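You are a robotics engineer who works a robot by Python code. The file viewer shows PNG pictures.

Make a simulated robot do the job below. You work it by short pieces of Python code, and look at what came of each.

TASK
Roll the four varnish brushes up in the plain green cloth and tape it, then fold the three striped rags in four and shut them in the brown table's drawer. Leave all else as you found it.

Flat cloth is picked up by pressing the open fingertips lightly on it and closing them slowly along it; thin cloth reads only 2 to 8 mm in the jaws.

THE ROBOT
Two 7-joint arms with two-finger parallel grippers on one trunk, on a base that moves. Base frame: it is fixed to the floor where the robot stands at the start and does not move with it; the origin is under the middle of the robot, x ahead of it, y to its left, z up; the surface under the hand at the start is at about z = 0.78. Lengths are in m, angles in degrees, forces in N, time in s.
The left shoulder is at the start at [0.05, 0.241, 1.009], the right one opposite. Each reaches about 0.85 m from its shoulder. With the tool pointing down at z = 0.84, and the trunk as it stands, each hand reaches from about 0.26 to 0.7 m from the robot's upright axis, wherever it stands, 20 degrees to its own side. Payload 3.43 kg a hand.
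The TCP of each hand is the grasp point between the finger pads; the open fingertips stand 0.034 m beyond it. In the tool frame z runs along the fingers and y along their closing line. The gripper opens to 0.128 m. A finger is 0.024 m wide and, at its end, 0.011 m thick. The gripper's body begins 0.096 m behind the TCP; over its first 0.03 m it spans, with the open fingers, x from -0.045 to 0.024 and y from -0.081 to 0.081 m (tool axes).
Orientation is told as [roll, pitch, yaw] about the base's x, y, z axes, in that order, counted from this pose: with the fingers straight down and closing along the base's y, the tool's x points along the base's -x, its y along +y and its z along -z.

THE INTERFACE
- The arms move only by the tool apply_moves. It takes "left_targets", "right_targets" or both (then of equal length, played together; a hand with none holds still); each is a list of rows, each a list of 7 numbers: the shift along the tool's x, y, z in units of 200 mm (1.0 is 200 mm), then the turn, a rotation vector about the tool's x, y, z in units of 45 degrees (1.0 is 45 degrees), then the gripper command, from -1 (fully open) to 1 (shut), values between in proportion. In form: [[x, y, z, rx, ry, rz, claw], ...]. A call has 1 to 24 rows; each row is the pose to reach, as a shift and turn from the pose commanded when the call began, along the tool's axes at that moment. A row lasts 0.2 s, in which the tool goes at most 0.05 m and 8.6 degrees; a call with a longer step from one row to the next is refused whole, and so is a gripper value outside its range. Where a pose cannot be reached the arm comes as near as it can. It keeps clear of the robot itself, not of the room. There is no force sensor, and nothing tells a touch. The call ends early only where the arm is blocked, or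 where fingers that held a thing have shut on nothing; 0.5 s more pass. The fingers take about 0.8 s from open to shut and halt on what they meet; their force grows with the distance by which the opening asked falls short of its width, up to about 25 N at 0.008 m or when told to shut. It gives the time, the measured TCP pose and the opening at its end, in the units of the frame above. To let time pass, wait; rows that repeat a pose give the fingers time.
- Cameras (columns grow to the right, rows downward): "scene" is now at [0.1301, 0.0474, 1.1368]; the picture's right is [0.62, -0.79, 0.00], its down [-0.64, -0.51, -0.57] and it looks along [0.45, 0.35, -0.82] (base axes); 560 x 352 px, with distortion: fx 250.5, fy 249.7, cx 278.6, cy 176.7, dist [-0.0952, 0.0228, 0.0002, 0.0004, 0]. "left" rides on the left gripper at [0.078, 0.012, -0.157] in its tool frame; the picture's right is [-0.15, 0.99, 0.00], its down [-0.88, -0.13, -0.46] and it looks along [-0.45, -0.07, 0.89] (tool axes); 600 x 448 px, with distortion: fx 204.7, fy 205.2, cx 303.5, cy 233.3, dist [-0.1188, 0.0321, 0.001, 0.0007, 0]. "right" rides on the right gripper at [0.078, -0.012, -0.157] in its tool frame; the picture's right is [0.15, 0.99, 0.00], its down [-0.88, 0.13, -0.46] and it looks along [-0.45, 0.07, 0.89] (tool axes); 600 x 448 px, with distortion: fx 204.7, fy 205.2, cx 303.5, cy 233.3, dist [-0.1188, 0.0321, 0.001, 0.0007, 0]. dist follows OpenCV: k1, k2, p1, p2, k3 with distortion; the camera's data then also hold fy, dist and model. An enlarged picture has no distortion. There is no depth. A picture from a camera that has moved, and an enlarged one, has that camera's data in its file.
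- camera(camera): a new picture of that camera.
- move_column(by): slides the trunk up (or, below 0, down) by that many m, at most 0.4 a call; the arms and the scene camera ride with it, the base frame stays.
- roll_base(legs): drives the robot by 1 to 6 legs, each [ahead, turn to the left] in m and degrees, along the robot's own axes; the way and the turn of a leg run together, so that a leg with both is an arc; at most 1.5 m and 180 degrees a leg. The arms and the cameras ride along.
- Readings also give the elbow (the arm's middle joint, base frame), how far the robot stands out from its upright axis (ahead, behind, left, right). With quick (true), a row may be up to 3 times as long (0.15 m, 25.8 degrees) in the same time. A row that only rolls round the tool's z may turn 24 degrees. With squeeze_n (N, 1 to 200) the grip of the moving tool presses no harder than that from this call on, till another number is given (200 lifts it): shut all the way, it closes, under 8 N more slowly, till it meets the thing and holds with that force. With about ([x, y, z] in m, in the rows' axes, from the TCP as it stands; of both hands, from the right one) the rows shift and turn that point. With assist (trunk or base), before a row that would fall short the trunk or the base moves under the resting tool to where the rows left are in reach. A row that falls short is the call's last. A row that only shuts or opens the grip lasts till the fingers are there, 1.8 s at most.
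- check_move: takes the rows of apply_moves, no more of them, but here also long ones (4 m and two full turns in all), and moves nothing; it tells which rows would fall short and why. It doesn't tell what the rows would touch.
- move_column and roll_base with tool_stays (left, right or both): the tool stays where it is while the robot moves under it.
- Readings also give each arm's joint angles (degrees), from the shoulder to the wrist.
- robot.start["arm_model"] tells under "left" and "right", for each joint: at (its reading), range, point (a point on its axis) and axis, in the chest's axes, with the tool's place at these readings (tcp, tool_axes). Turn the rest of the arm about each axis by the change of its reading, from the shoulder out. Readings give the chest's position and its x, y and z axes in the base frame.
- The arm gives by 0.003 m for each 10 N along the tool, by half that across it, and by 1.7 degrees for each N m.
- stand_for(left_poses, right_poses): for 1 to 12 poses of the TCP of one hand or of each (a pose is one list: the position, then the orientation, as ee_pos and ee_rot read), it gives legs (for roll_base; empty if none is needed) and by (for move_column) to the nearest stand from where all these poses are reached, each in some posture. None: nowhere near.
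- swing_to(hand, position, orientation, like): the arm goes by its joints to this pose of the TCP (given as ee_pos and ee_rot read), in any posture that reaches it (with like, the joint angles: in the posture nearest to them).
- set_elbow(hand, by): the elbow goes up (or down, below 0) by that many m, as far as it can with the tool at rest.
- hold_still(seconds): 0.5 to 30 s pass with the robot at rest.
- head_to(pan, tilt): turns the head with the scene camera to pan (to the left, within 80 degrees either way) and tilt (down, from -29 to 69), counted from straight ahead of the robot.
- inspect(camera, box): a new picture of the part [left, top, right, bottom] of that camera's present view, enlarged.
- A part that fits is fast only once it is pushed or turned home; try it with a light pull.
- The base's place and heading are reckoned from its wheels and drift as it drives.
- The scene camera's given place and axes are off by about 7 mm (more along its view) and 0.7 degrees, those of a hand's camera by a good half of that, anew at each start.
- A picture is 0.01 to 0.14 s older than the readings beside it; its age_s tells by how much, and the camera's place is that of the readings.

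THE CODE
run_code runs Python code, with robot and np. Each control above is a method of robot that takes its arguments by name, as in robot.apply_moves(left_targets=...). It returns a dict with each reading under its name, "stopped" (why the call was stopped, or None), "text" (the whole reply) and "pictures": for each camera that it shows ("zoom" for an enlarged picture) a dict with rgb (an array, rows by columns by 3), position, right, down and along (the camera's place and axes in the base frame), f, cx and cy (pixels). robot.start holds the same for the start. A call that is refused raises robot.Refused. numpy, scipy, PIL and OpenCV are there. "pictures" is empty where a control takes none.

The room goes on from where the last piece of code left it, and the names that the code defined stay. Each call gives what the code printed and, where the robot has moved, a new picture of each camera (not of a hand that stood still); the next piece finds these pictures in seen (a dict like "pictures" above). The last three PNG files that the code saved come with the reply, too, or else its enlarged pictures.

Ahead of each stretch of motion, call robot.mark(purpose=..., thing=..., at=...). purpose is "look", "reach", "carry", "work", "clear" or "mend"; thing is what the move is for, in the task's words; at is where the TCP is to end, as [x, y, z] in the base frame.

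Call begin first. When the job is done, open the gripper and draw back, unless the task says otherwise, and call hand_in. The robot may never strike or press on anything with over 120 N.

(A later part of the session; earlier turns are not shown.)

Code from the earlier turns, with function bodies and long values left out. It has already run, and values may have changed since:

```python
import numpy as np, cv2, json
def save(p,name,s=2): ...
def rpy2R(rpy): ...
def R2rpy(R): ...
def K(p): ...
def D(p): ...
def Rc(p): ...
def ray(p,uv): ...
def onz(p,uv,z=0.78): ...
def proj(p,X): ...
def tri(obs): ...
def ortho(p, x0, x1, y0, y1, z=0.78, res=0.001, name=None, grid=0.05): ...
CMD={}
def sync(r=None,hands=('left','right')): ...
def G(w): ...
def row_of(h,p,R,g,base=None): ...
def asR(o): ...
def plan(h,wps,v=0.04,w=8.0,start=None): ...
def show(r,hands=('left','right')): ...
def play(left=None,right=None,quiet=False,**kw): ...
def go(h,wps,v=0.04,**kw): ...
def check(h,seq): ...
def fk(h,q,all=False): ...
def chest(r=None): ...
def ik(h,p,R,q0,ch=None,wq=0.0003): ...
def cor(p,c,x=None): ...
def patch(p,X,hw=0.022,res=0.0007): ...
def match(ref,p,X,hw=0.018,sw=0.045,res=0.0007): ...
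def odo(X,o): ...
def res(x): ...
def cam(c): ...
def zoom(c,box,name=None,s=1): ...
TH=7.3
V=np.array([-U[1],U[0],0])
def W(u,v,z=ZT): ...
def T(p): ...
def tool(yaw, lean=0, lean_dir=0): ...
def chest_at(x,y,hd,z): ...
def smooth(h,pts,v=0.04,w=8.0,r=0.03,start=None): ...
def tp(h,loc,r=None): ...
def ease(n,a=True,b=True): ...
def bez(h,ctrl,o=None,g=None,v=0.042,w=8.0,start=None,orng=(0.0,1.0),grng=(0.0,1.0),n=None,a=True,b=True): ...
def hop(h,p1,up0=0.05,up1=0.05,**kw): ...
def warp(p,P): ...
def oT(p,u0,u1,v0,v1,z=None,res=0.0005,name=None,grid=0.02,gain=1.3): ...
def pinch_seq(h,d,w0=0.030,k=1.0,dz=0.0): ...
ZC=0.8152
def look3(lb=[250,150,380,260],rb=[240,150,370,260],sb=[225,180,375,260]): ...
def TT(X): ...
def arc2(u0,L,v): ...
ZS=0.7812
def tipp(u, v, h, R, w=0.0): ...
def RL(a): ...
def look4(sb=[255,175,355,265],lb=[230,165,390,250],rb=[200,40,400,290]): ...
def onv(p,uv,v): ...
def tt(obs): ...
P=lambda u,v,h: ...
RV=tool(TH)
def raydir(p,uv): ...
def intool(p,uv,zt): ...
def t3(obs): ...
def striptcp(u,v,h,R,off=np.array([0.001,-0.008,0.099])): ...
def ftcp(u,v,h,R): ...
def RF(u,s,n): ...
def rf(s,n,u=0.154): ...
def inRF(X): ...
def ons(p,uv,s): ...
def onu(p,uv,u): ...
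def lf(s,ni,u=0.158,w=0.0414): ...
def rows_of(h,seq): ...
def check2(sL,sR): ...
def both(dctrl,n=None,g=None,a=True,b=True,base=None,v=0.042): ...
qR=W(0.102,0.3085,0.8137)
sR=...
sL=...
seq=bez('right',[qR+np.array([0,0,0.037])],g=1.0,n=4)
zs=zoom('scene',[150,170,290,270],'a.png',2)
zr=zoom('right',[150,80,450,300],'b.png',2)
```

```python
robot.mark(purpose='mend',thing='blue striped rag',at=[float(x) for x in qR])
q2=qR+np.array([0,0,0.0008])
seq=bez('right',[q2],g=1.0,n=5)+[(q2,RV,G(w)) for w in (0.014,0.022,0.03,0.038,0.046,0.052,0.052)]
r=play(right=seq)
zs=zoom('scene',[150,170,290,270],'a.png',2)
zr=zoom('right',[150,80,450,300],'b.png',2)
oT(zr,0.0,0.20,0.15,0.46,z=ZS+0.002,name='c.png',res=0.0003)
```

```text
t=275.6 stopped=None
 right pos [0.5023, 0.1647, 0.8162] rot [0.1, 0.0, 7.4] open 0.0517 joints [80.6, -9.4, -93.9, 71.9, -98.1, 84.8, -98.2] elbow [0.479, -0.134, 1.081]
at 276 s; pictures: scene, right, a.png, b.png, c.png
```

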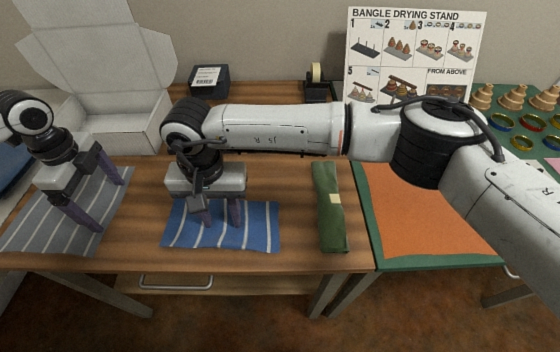

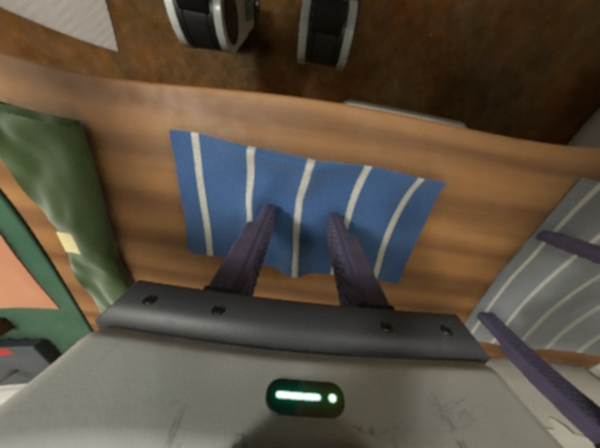

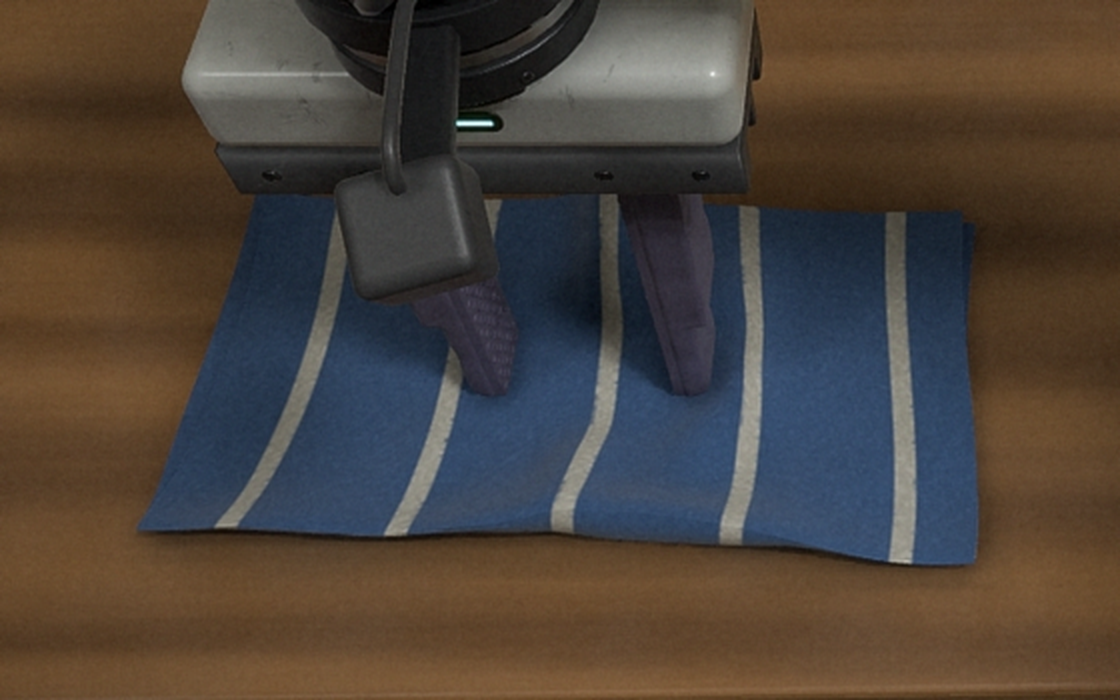

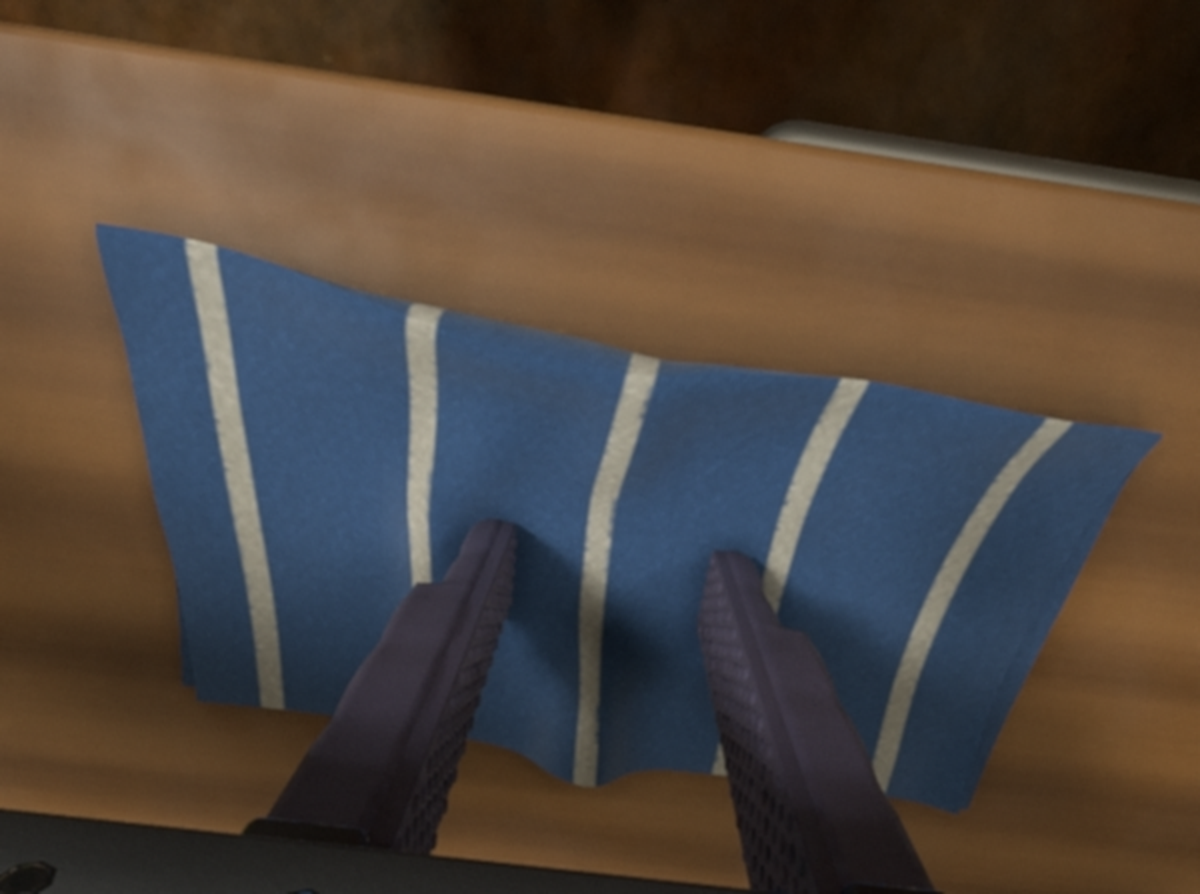

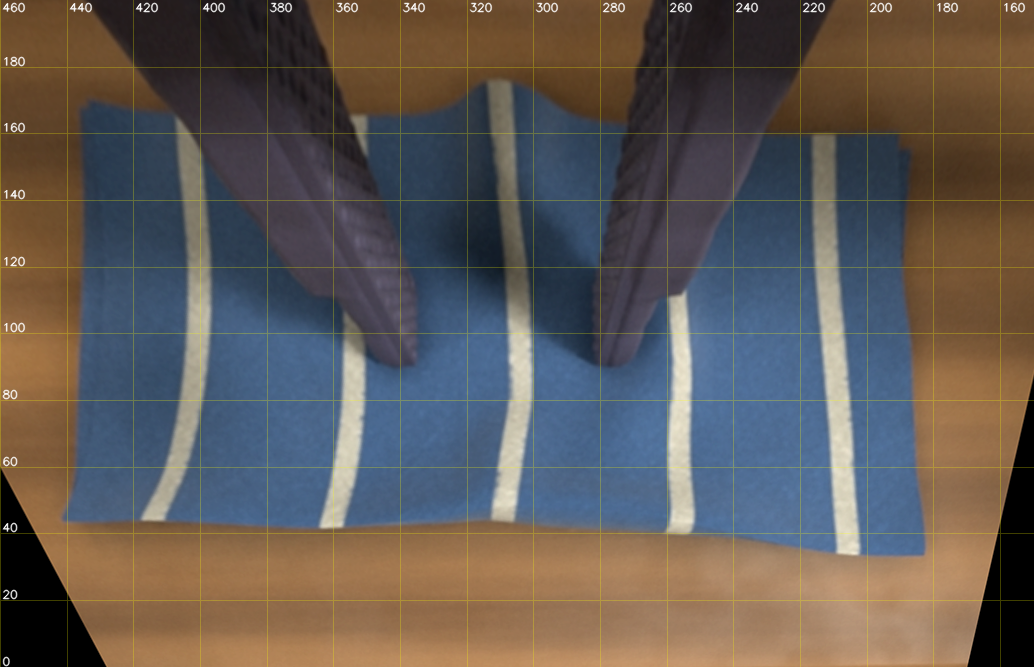

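```python
RS=tool(TH,1.5,TH+90)
w0=0.033
def ftp(u,v,z,R): return W(u,v,z-0.034)-0.034*R[:,2]
qR=ftp(0.098,0.188-0.003+w0/2,0.8128,RS)
robot.mark(purpose='reach',thing='blue striped rag',at=[float(x) for x in qR])
seq=bez('right',[CMD['right'][0]+np.array([0,0,0.035]),qR+np.array([0,0,0.04]),qR+np.array([0,0,0.02]),qR],o=RS,g=G(w0),grng=(0.1,0.5),n=9)
r=play(right=seq)
z6=zoom('right',[255,170,355,245],'a.png',2)
robot.mark(purpose='work',thing='blue striped rag',at=[float(x) for x in qR+V*w0/2])
r=play(right=pinch_seq('right',V,w0,k=0.9))
zs=zoom('scene',[190,170,310,270],'b.png',2)
zr=zoom('right',[230,120,400,250],'c.png',2)
```

```text
t=277.7 stopped=None
 right pos [0.5126, 0.0569, 0.8153] rot [1.8, -0.2, 7.5] open 0.0329 joints [80.8, 12.2, -94.1, 95.1, -99.4, 83.0, -96.7] elbow [0.498, -0.249, 1.081]
t=279.6 stopped=None
 right pos [0.5115, 0.0703, 0.816] rot [1.3, 0.0, 7.4] open 0.0030 joints [80.9, 9.4, -94.1, 92.4, -99.1, 83.7, -96.4] elbow [0.498, -0.233, 1.082]
at 280 s; pictures: scene, right, a.png, b.png, c.png
```

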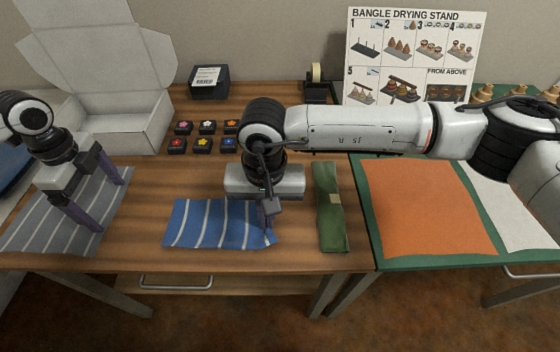

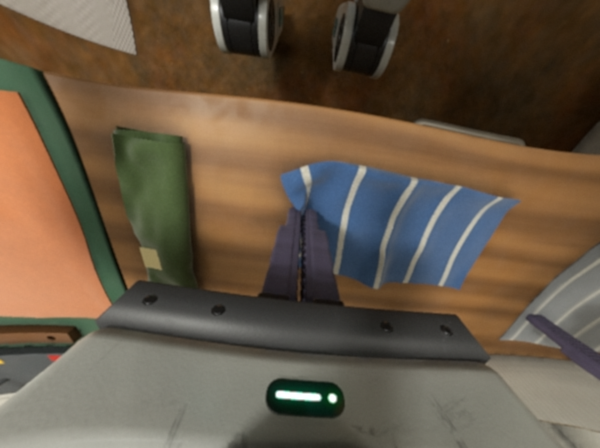

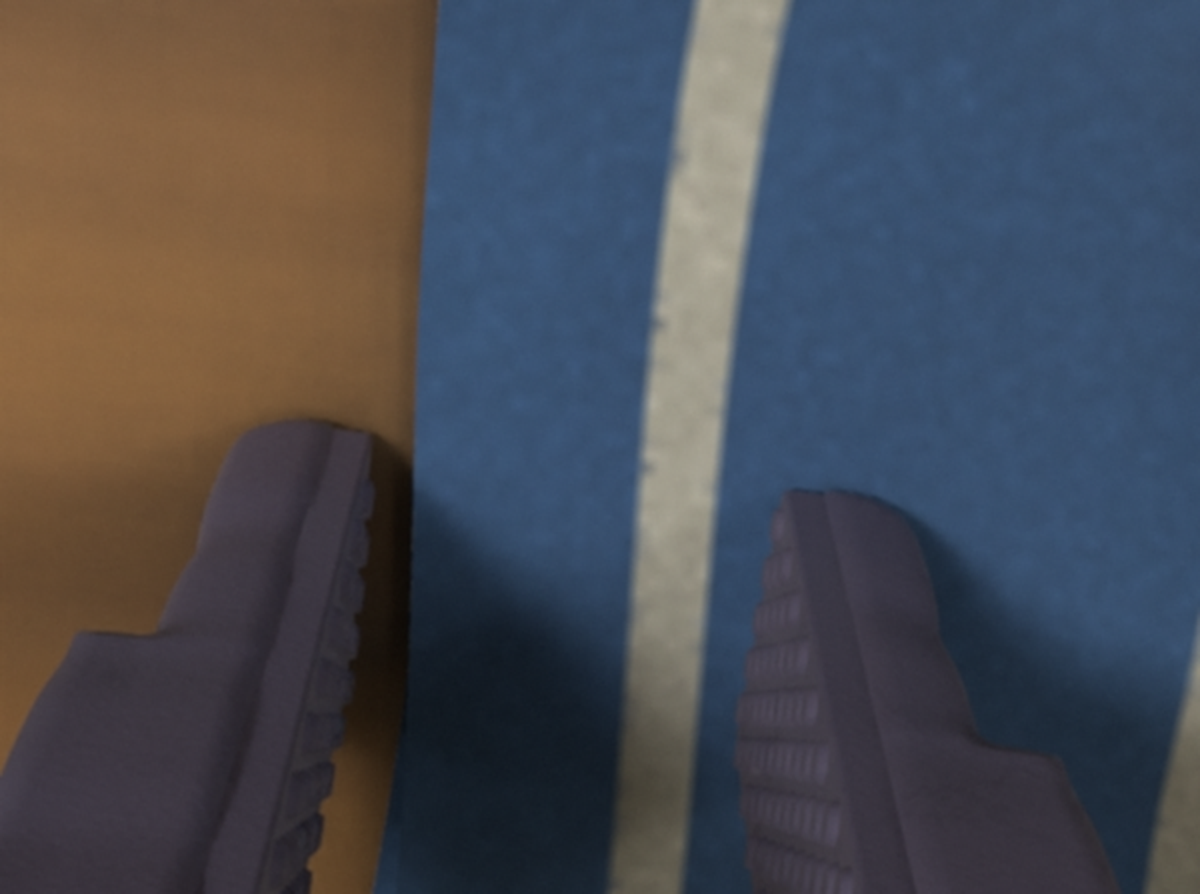

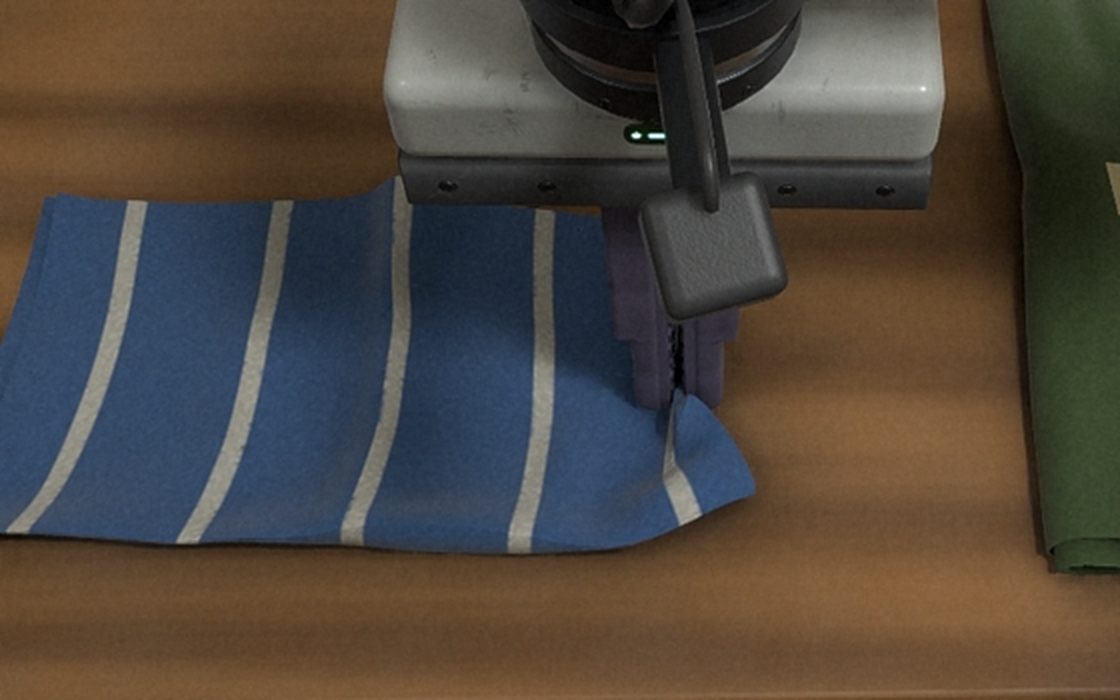

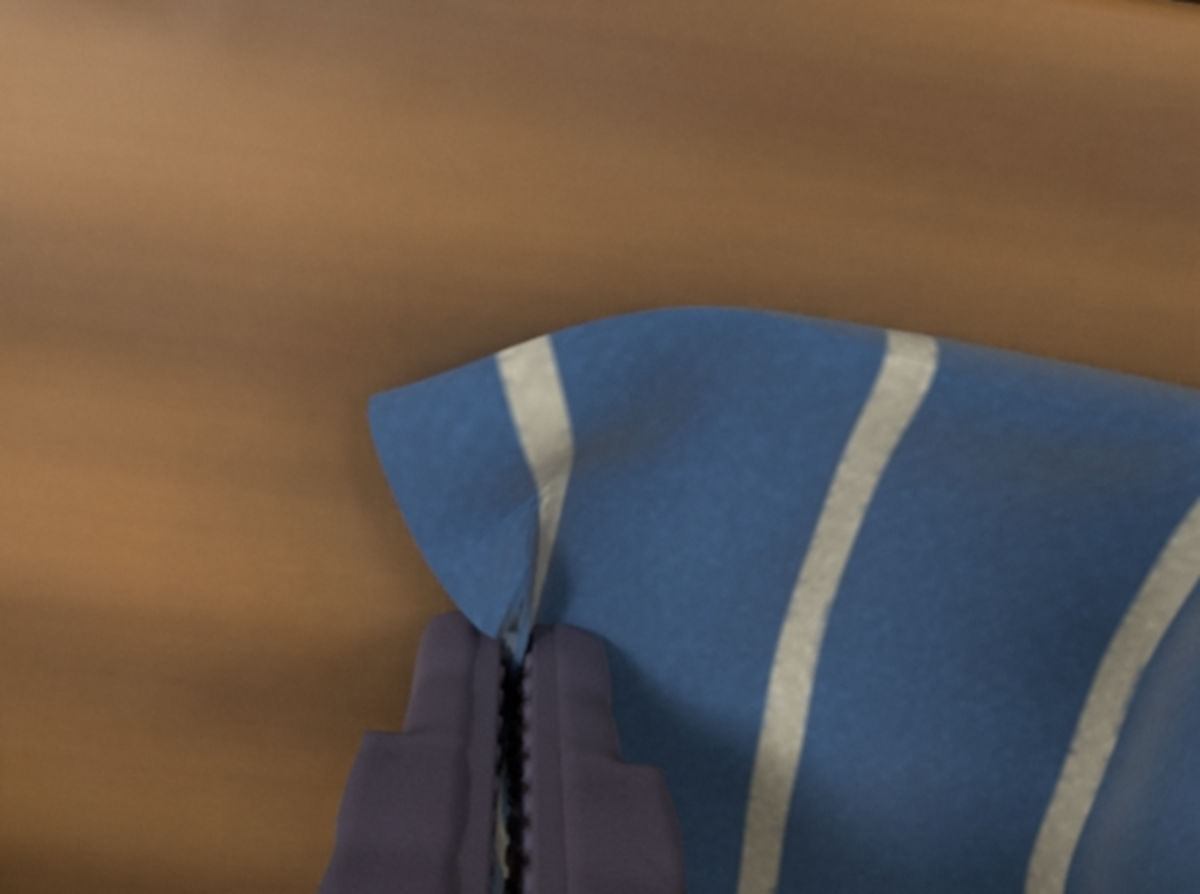

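```python
top=W(0.098,0.125,ZC+0.10)
robot.mark(purpose='work',thing='blue striped rag',at=[float(x) for x in W(0.098,0.238,ZC+0.006)])
seq=bez('right',[W(0.098,0.20,ZC+0.05),W(0.098,0.165,ZC+0.09),top],o=RV,g=1.0,n=8)
r=play(right=seq)
zs=zoom('scene',[190,150,330,270],'a.png',2)
zr=zoom('right',[230,100,450,290],'b.png',2)
oT(zr,0.0,0.20,0.10,0.36,z=ZS+0.002,name='c.png',res=0.0003)
```

```text
t=281.8 stopped=None
 right pos [0.5223, -0.0181, 0.9154] rot [0.0, -0.1, 7.3] open 0.0030 joints [90.2, 25.0, -86.6, 106.0, -89.0, 93.3, -99.1] elbow [0.493, -0.317, 1.134]
at 282 s; pictures: scene, right, a.png, b.png, c.png
```

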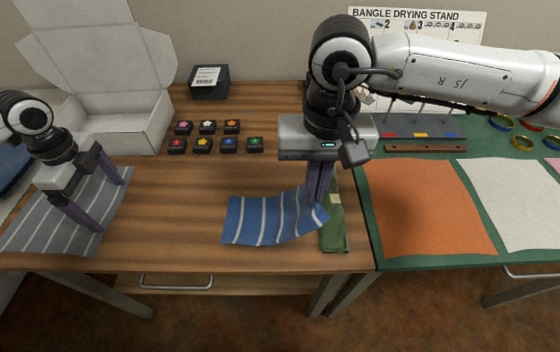

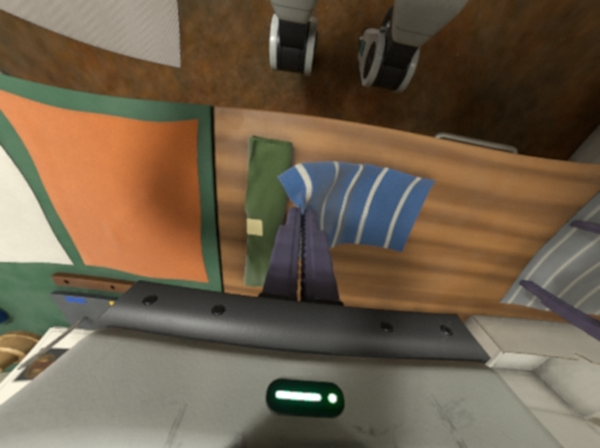

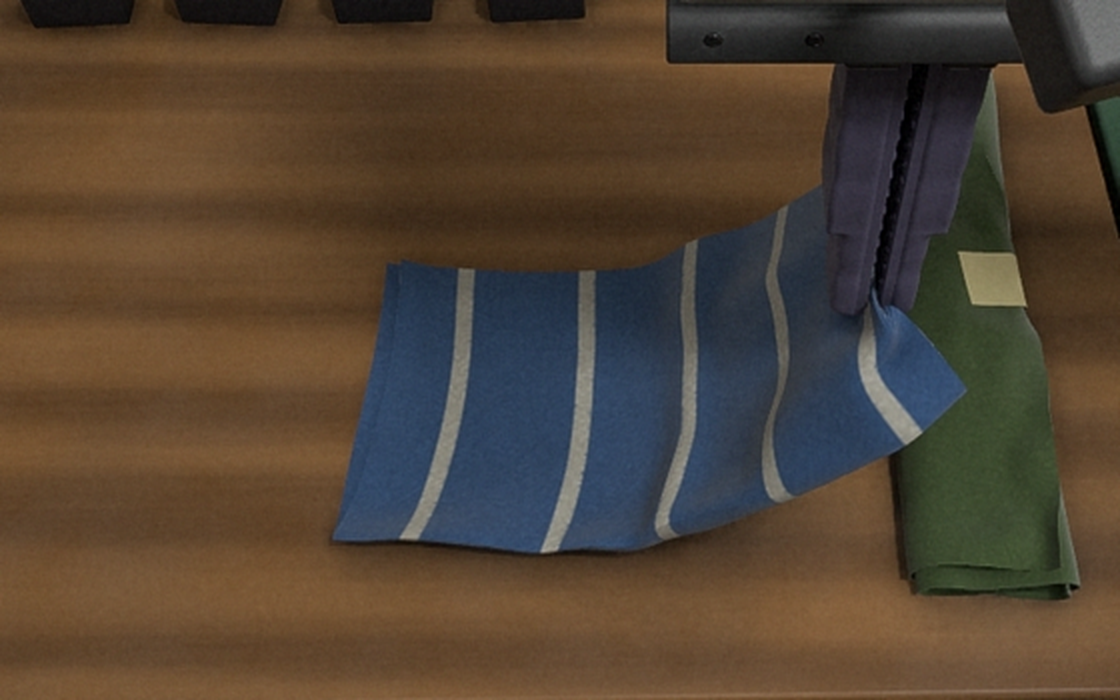

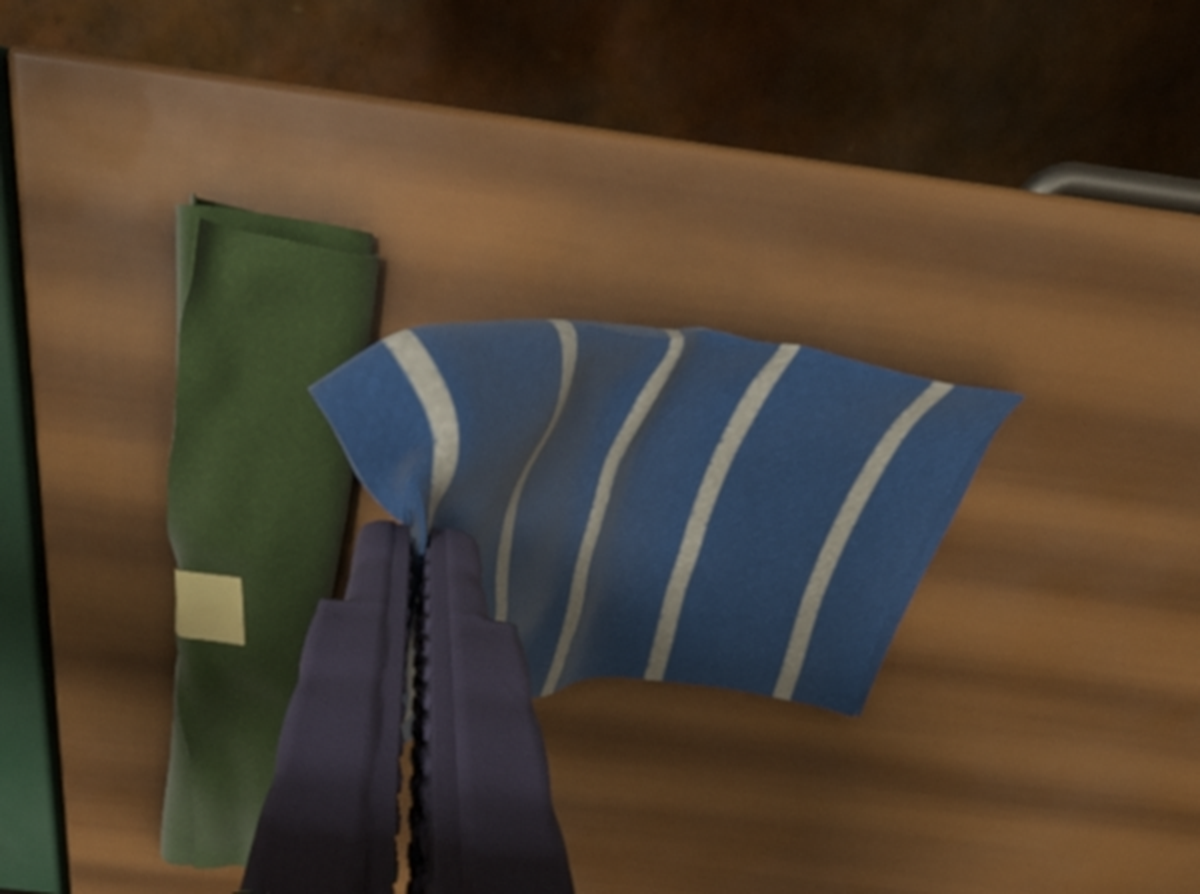

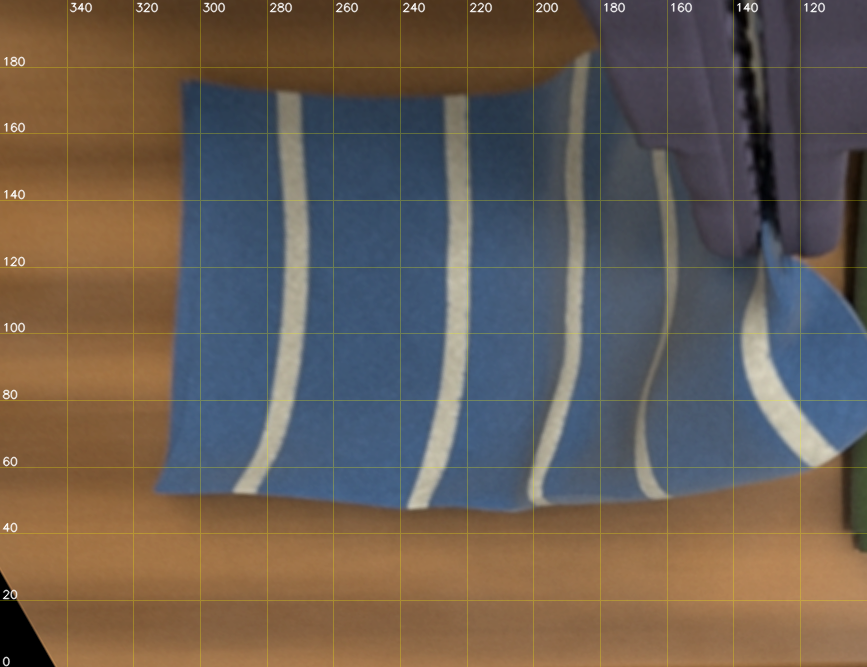

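```python
s1=bez('right',[W(0.099,0.088,ZC+0.098)],g=1.0,n=3)
endp=W(0.110,0.243,ZC+0.009)
s2=bez('right',[W(0.103,0.17,ZC+0.10),W(0.110,0.238,ZC+0.075),endp],g=1.0,n=10,start=list(s1[-1]))
for s_ in s2: print(np.round(TT(s_[0])-[0,0,34]))
r=play(right=s1+s2)
zs=zoom('scene',[200,160,330,270],'a.png',2)
zr=zoom('right',[190,100,410,290],'b.png',2)
oT(zr,0.0,0.20,0.08,0.34,z=ZS+0.002,name='c.png',res=0.0003)
```

```text
[100. 100.  98.]
[101. 117.  98.]
[102. 138.  95.]
[104. 162.  91.]
[105. 185.  83.]
[107. 207.  71.]
[109. 225.  55.]
[110. 236.  37.]
[110. 241.  21.]
[110. 243.   9.]
t=284.9 stopped=None
 right pos [0.5189, 0.0999, 0.8244] rot [-0.1, -0.2, 7.3] open 0.0030 joints [82.0, 2.9, -93.5, 84.6, -97.8, 85.5, -97.8] elbow [0.496, -0.198, 1.087]
at 285 s; pictures: scene, right, a.png, b.png, c.png
```

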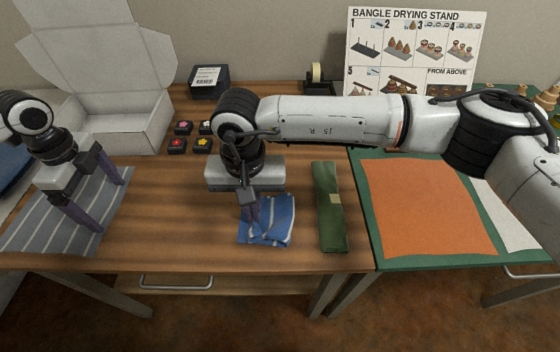

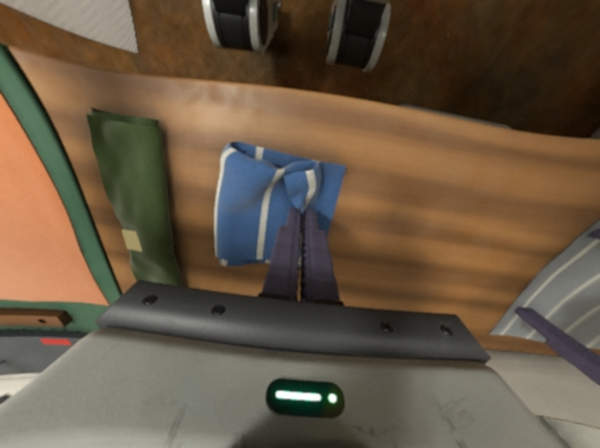

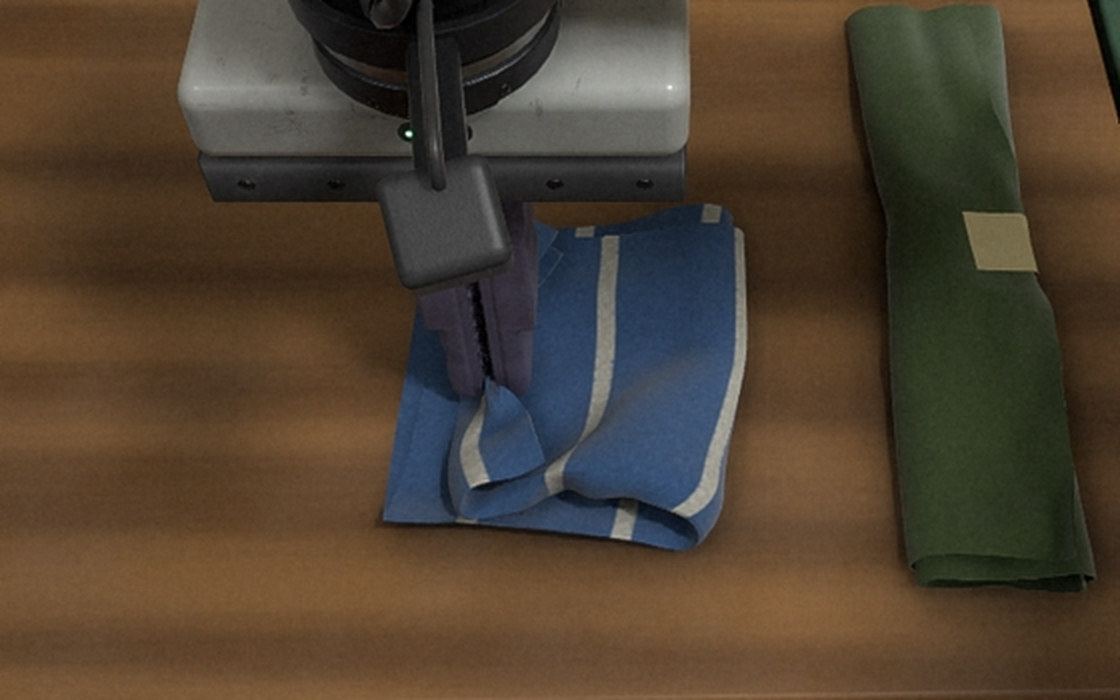

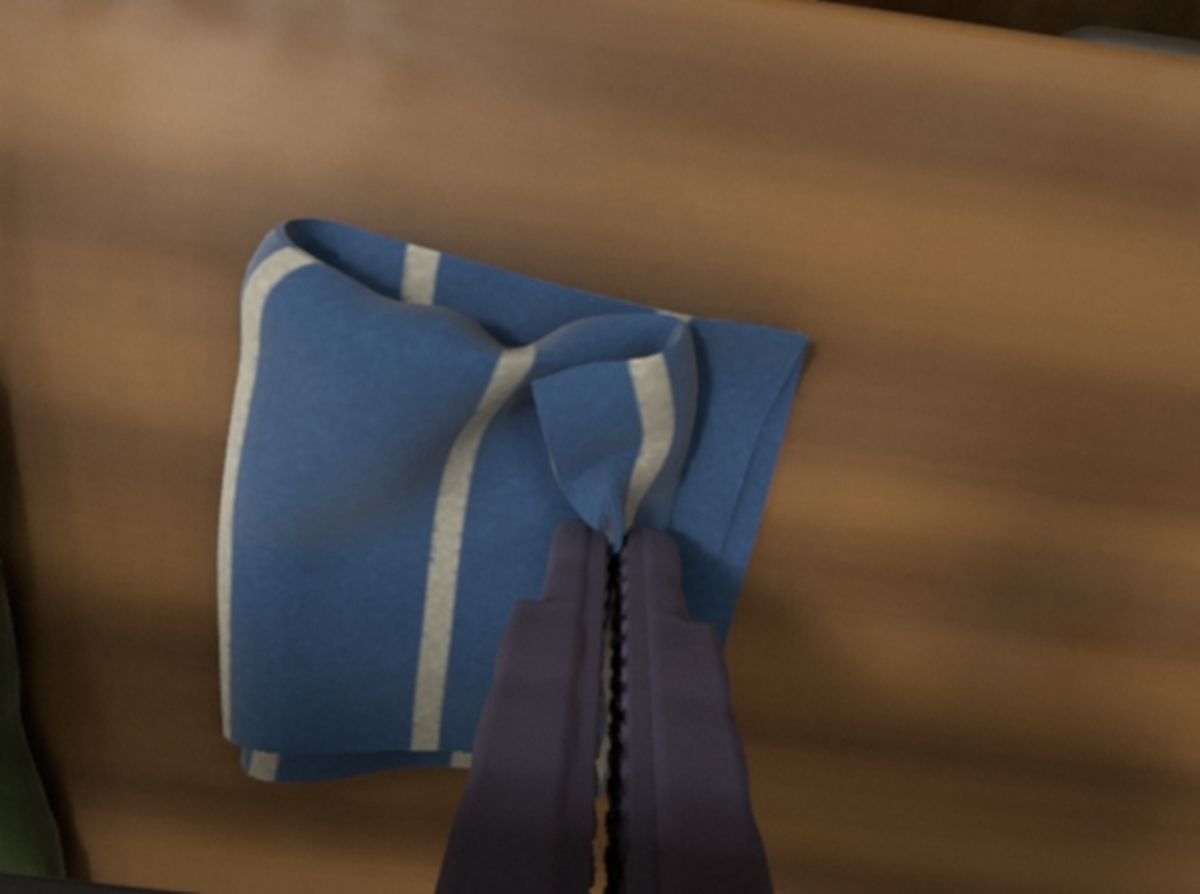

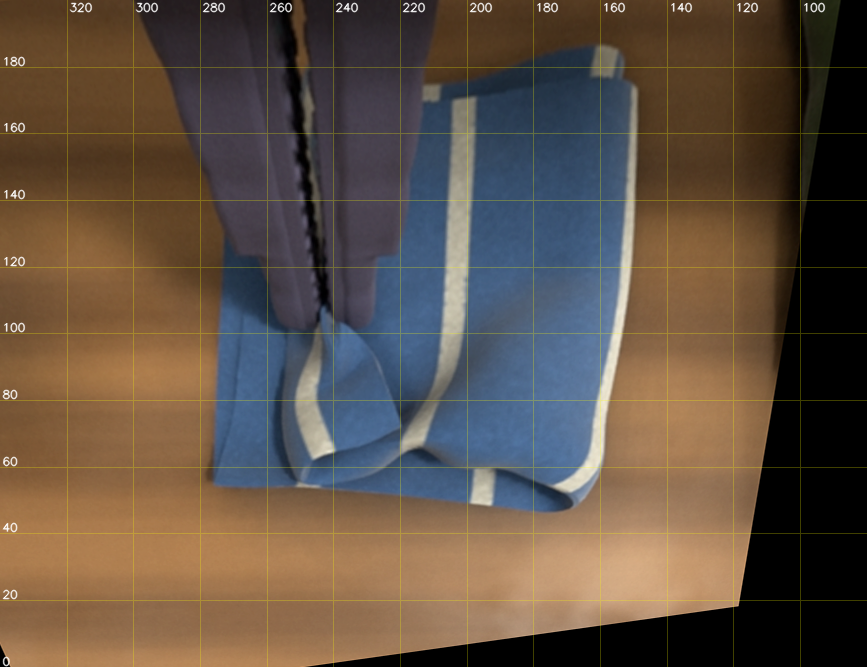

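```python
p_=CMD['right'][0]
r=play(right=[(p_,RV,G(0.056))])
zs=zoom('scene',[200,160,330,270],'a.png',2)
zr=zoom('right',[190,100,410,290],'b.png',2)
```

```text
t=286.0 stopped=None
 right pos [0.5186, 0.0999, 0.8247] rot [0.0, -0.2, 7.3] open 0.0561 joints [82.0, 3.0, -93.5, 84.8, -97.8, 85.4, -97.7] elbow [0.496, -0.199, 1.087]
at 286 s; pictures: scene, right, a.png, b.png
```

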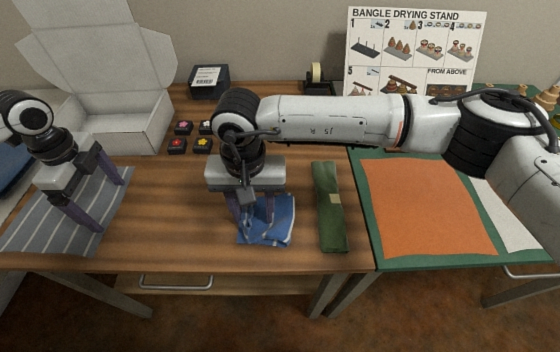

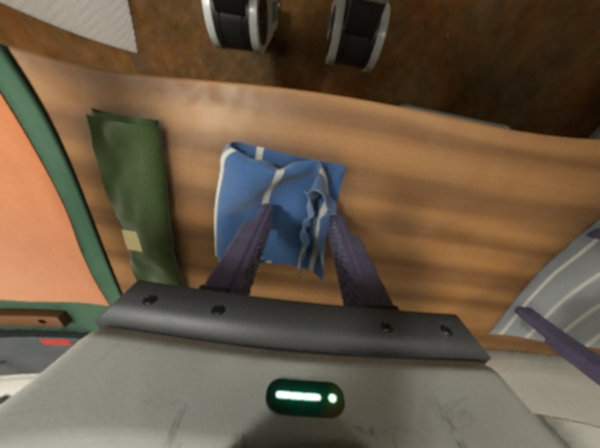

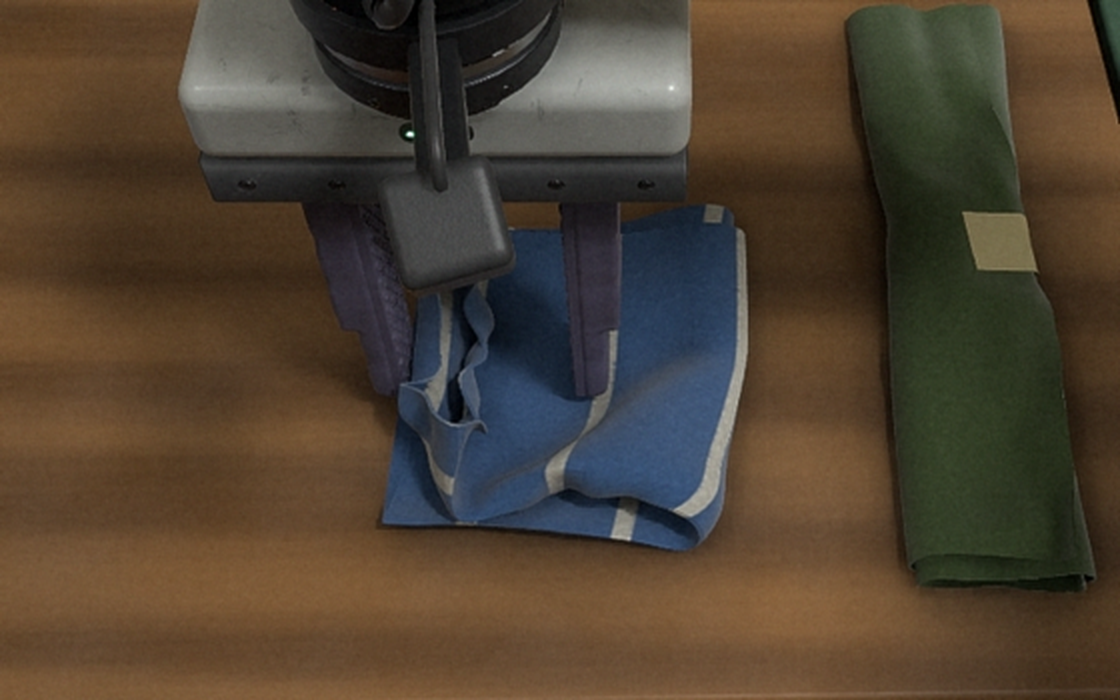

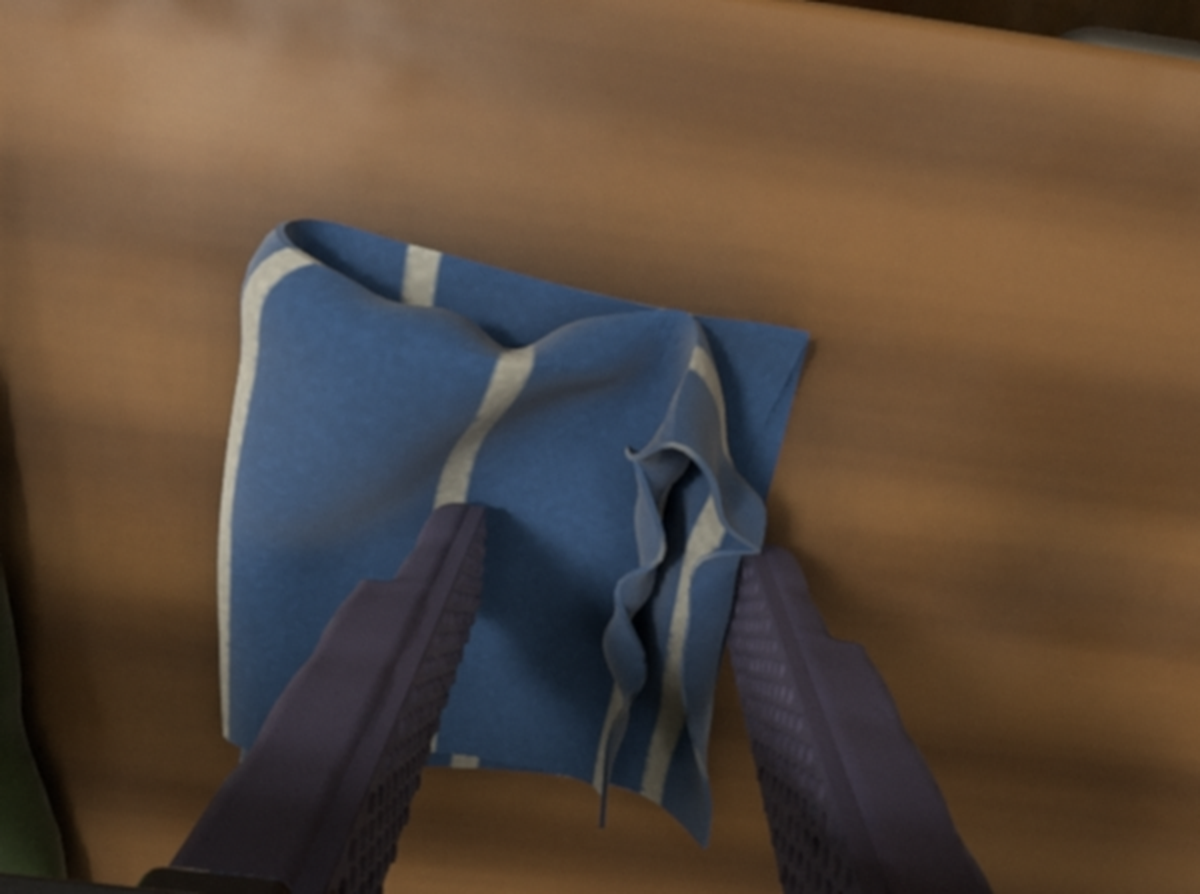

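```python
e1=W(0.098,0.312,ZC+0.0045)
robot.mark(purpose='work',thing='blue striped rag',at=[float(x) for x in e1])
seq=bez('right',[W(0.106,0.255,ZC+0.005),W(0.100,0.28,ZC+0.0045),e1],g=G(0.056),n=7)
r=play(right=seq)
zs=zoom('scene',[200,160,330,270],'a.png',2)
zr=zoom('right',[130,100,350,290],'b.png',2)
```

```text
t=287.8 stopped=None
 right pos [0.4977, 0.1672, 0.8202] rot [-0.1, -0.1, 7.3] open 0.0561 joints [81.1, -9.9, -93.8, 72.4, -97.8, 85.3, -97.2] elbow [0.478, -0.131, 1.084]
at 288 s; pictures: scene, right, a.png, b.png
```

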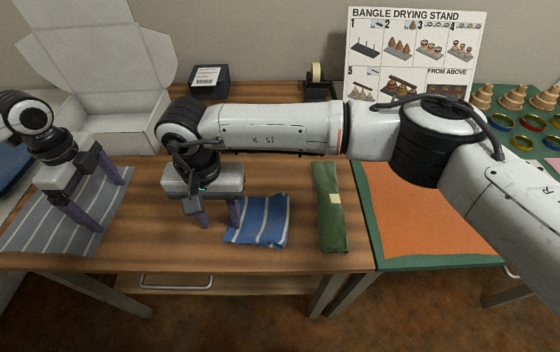

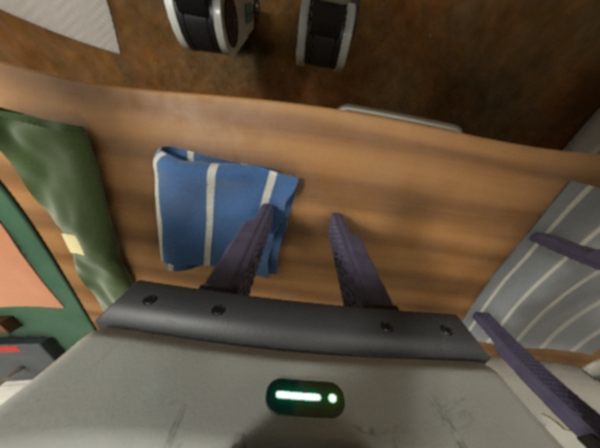

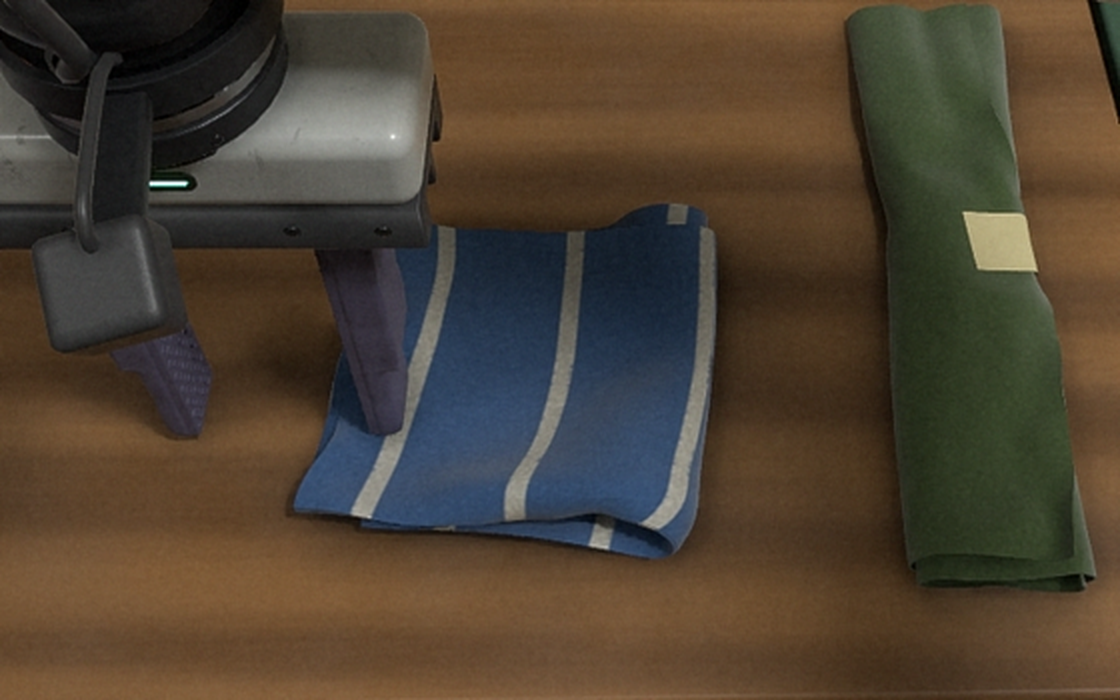

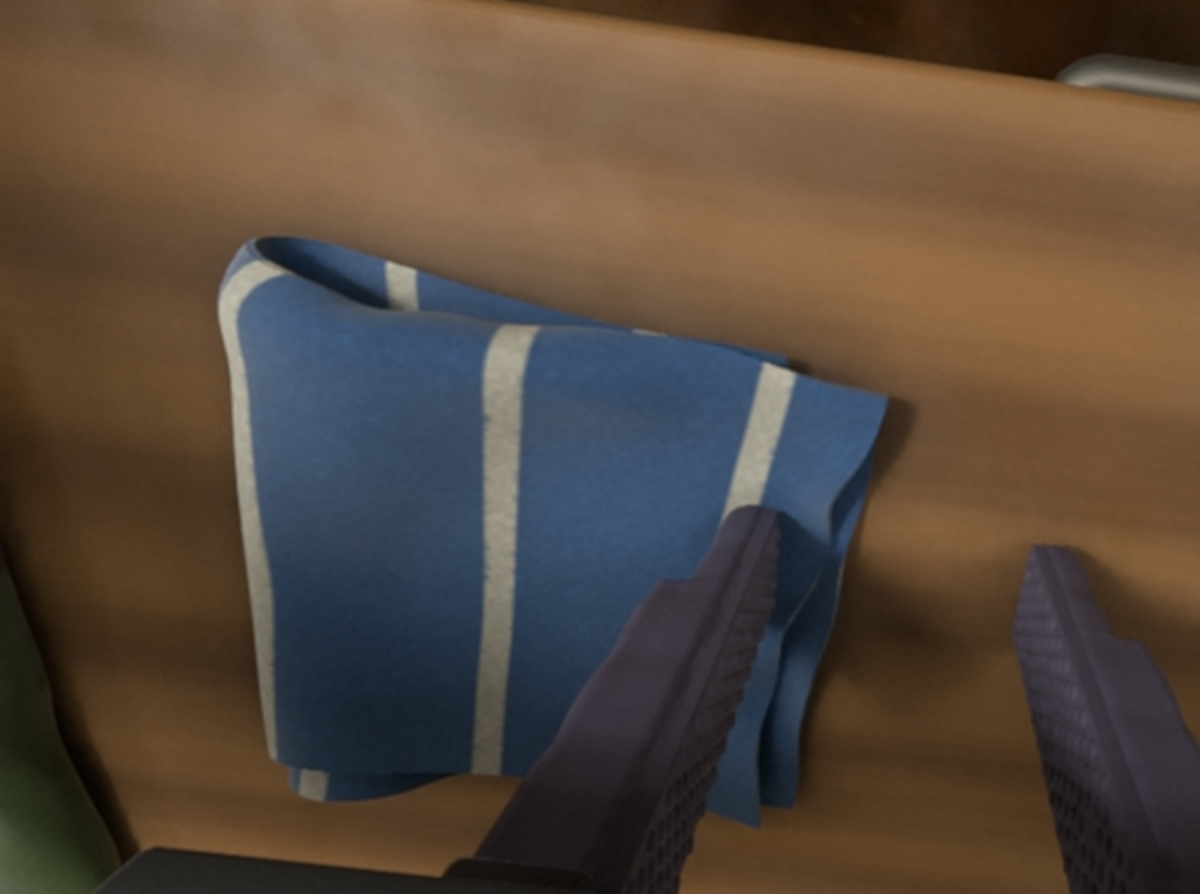

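```python
RP=tool(TH,6,TH-90)
e2=ftp(0.110,0.243,ZC+0.0025,RP)
robot.mark(purpose='work',thing='blue striped rag',at=[float(x) for x in e2])
seq=bez('right',[ftp(0.106,0.305,ZC+0.002,RP),ftp(0.110,0.28,ZC+0.0025,RP),e2],o=RP,g=G(0.056),n=8,orng=(0,0.3))
r=play(right=seq)
zs=zoom('scene',[200,160,330,270],'a.png',2)
zr=zoom('right',[190,100,410,290],'b.png',2)
```

```text
t=289.8 stopped=None
 right pos [0.5184, 0.1036, 0.818] rot [-6.0, -0.2, 7.3] open 0.0561 joints [82.8, -2.6, -96.0, 78.7, -97.1, 89.0, -98.0] elbow [0.491, -0.169, 1.091]
at 290 s; pictures: scene, right, a.png, b.png
```

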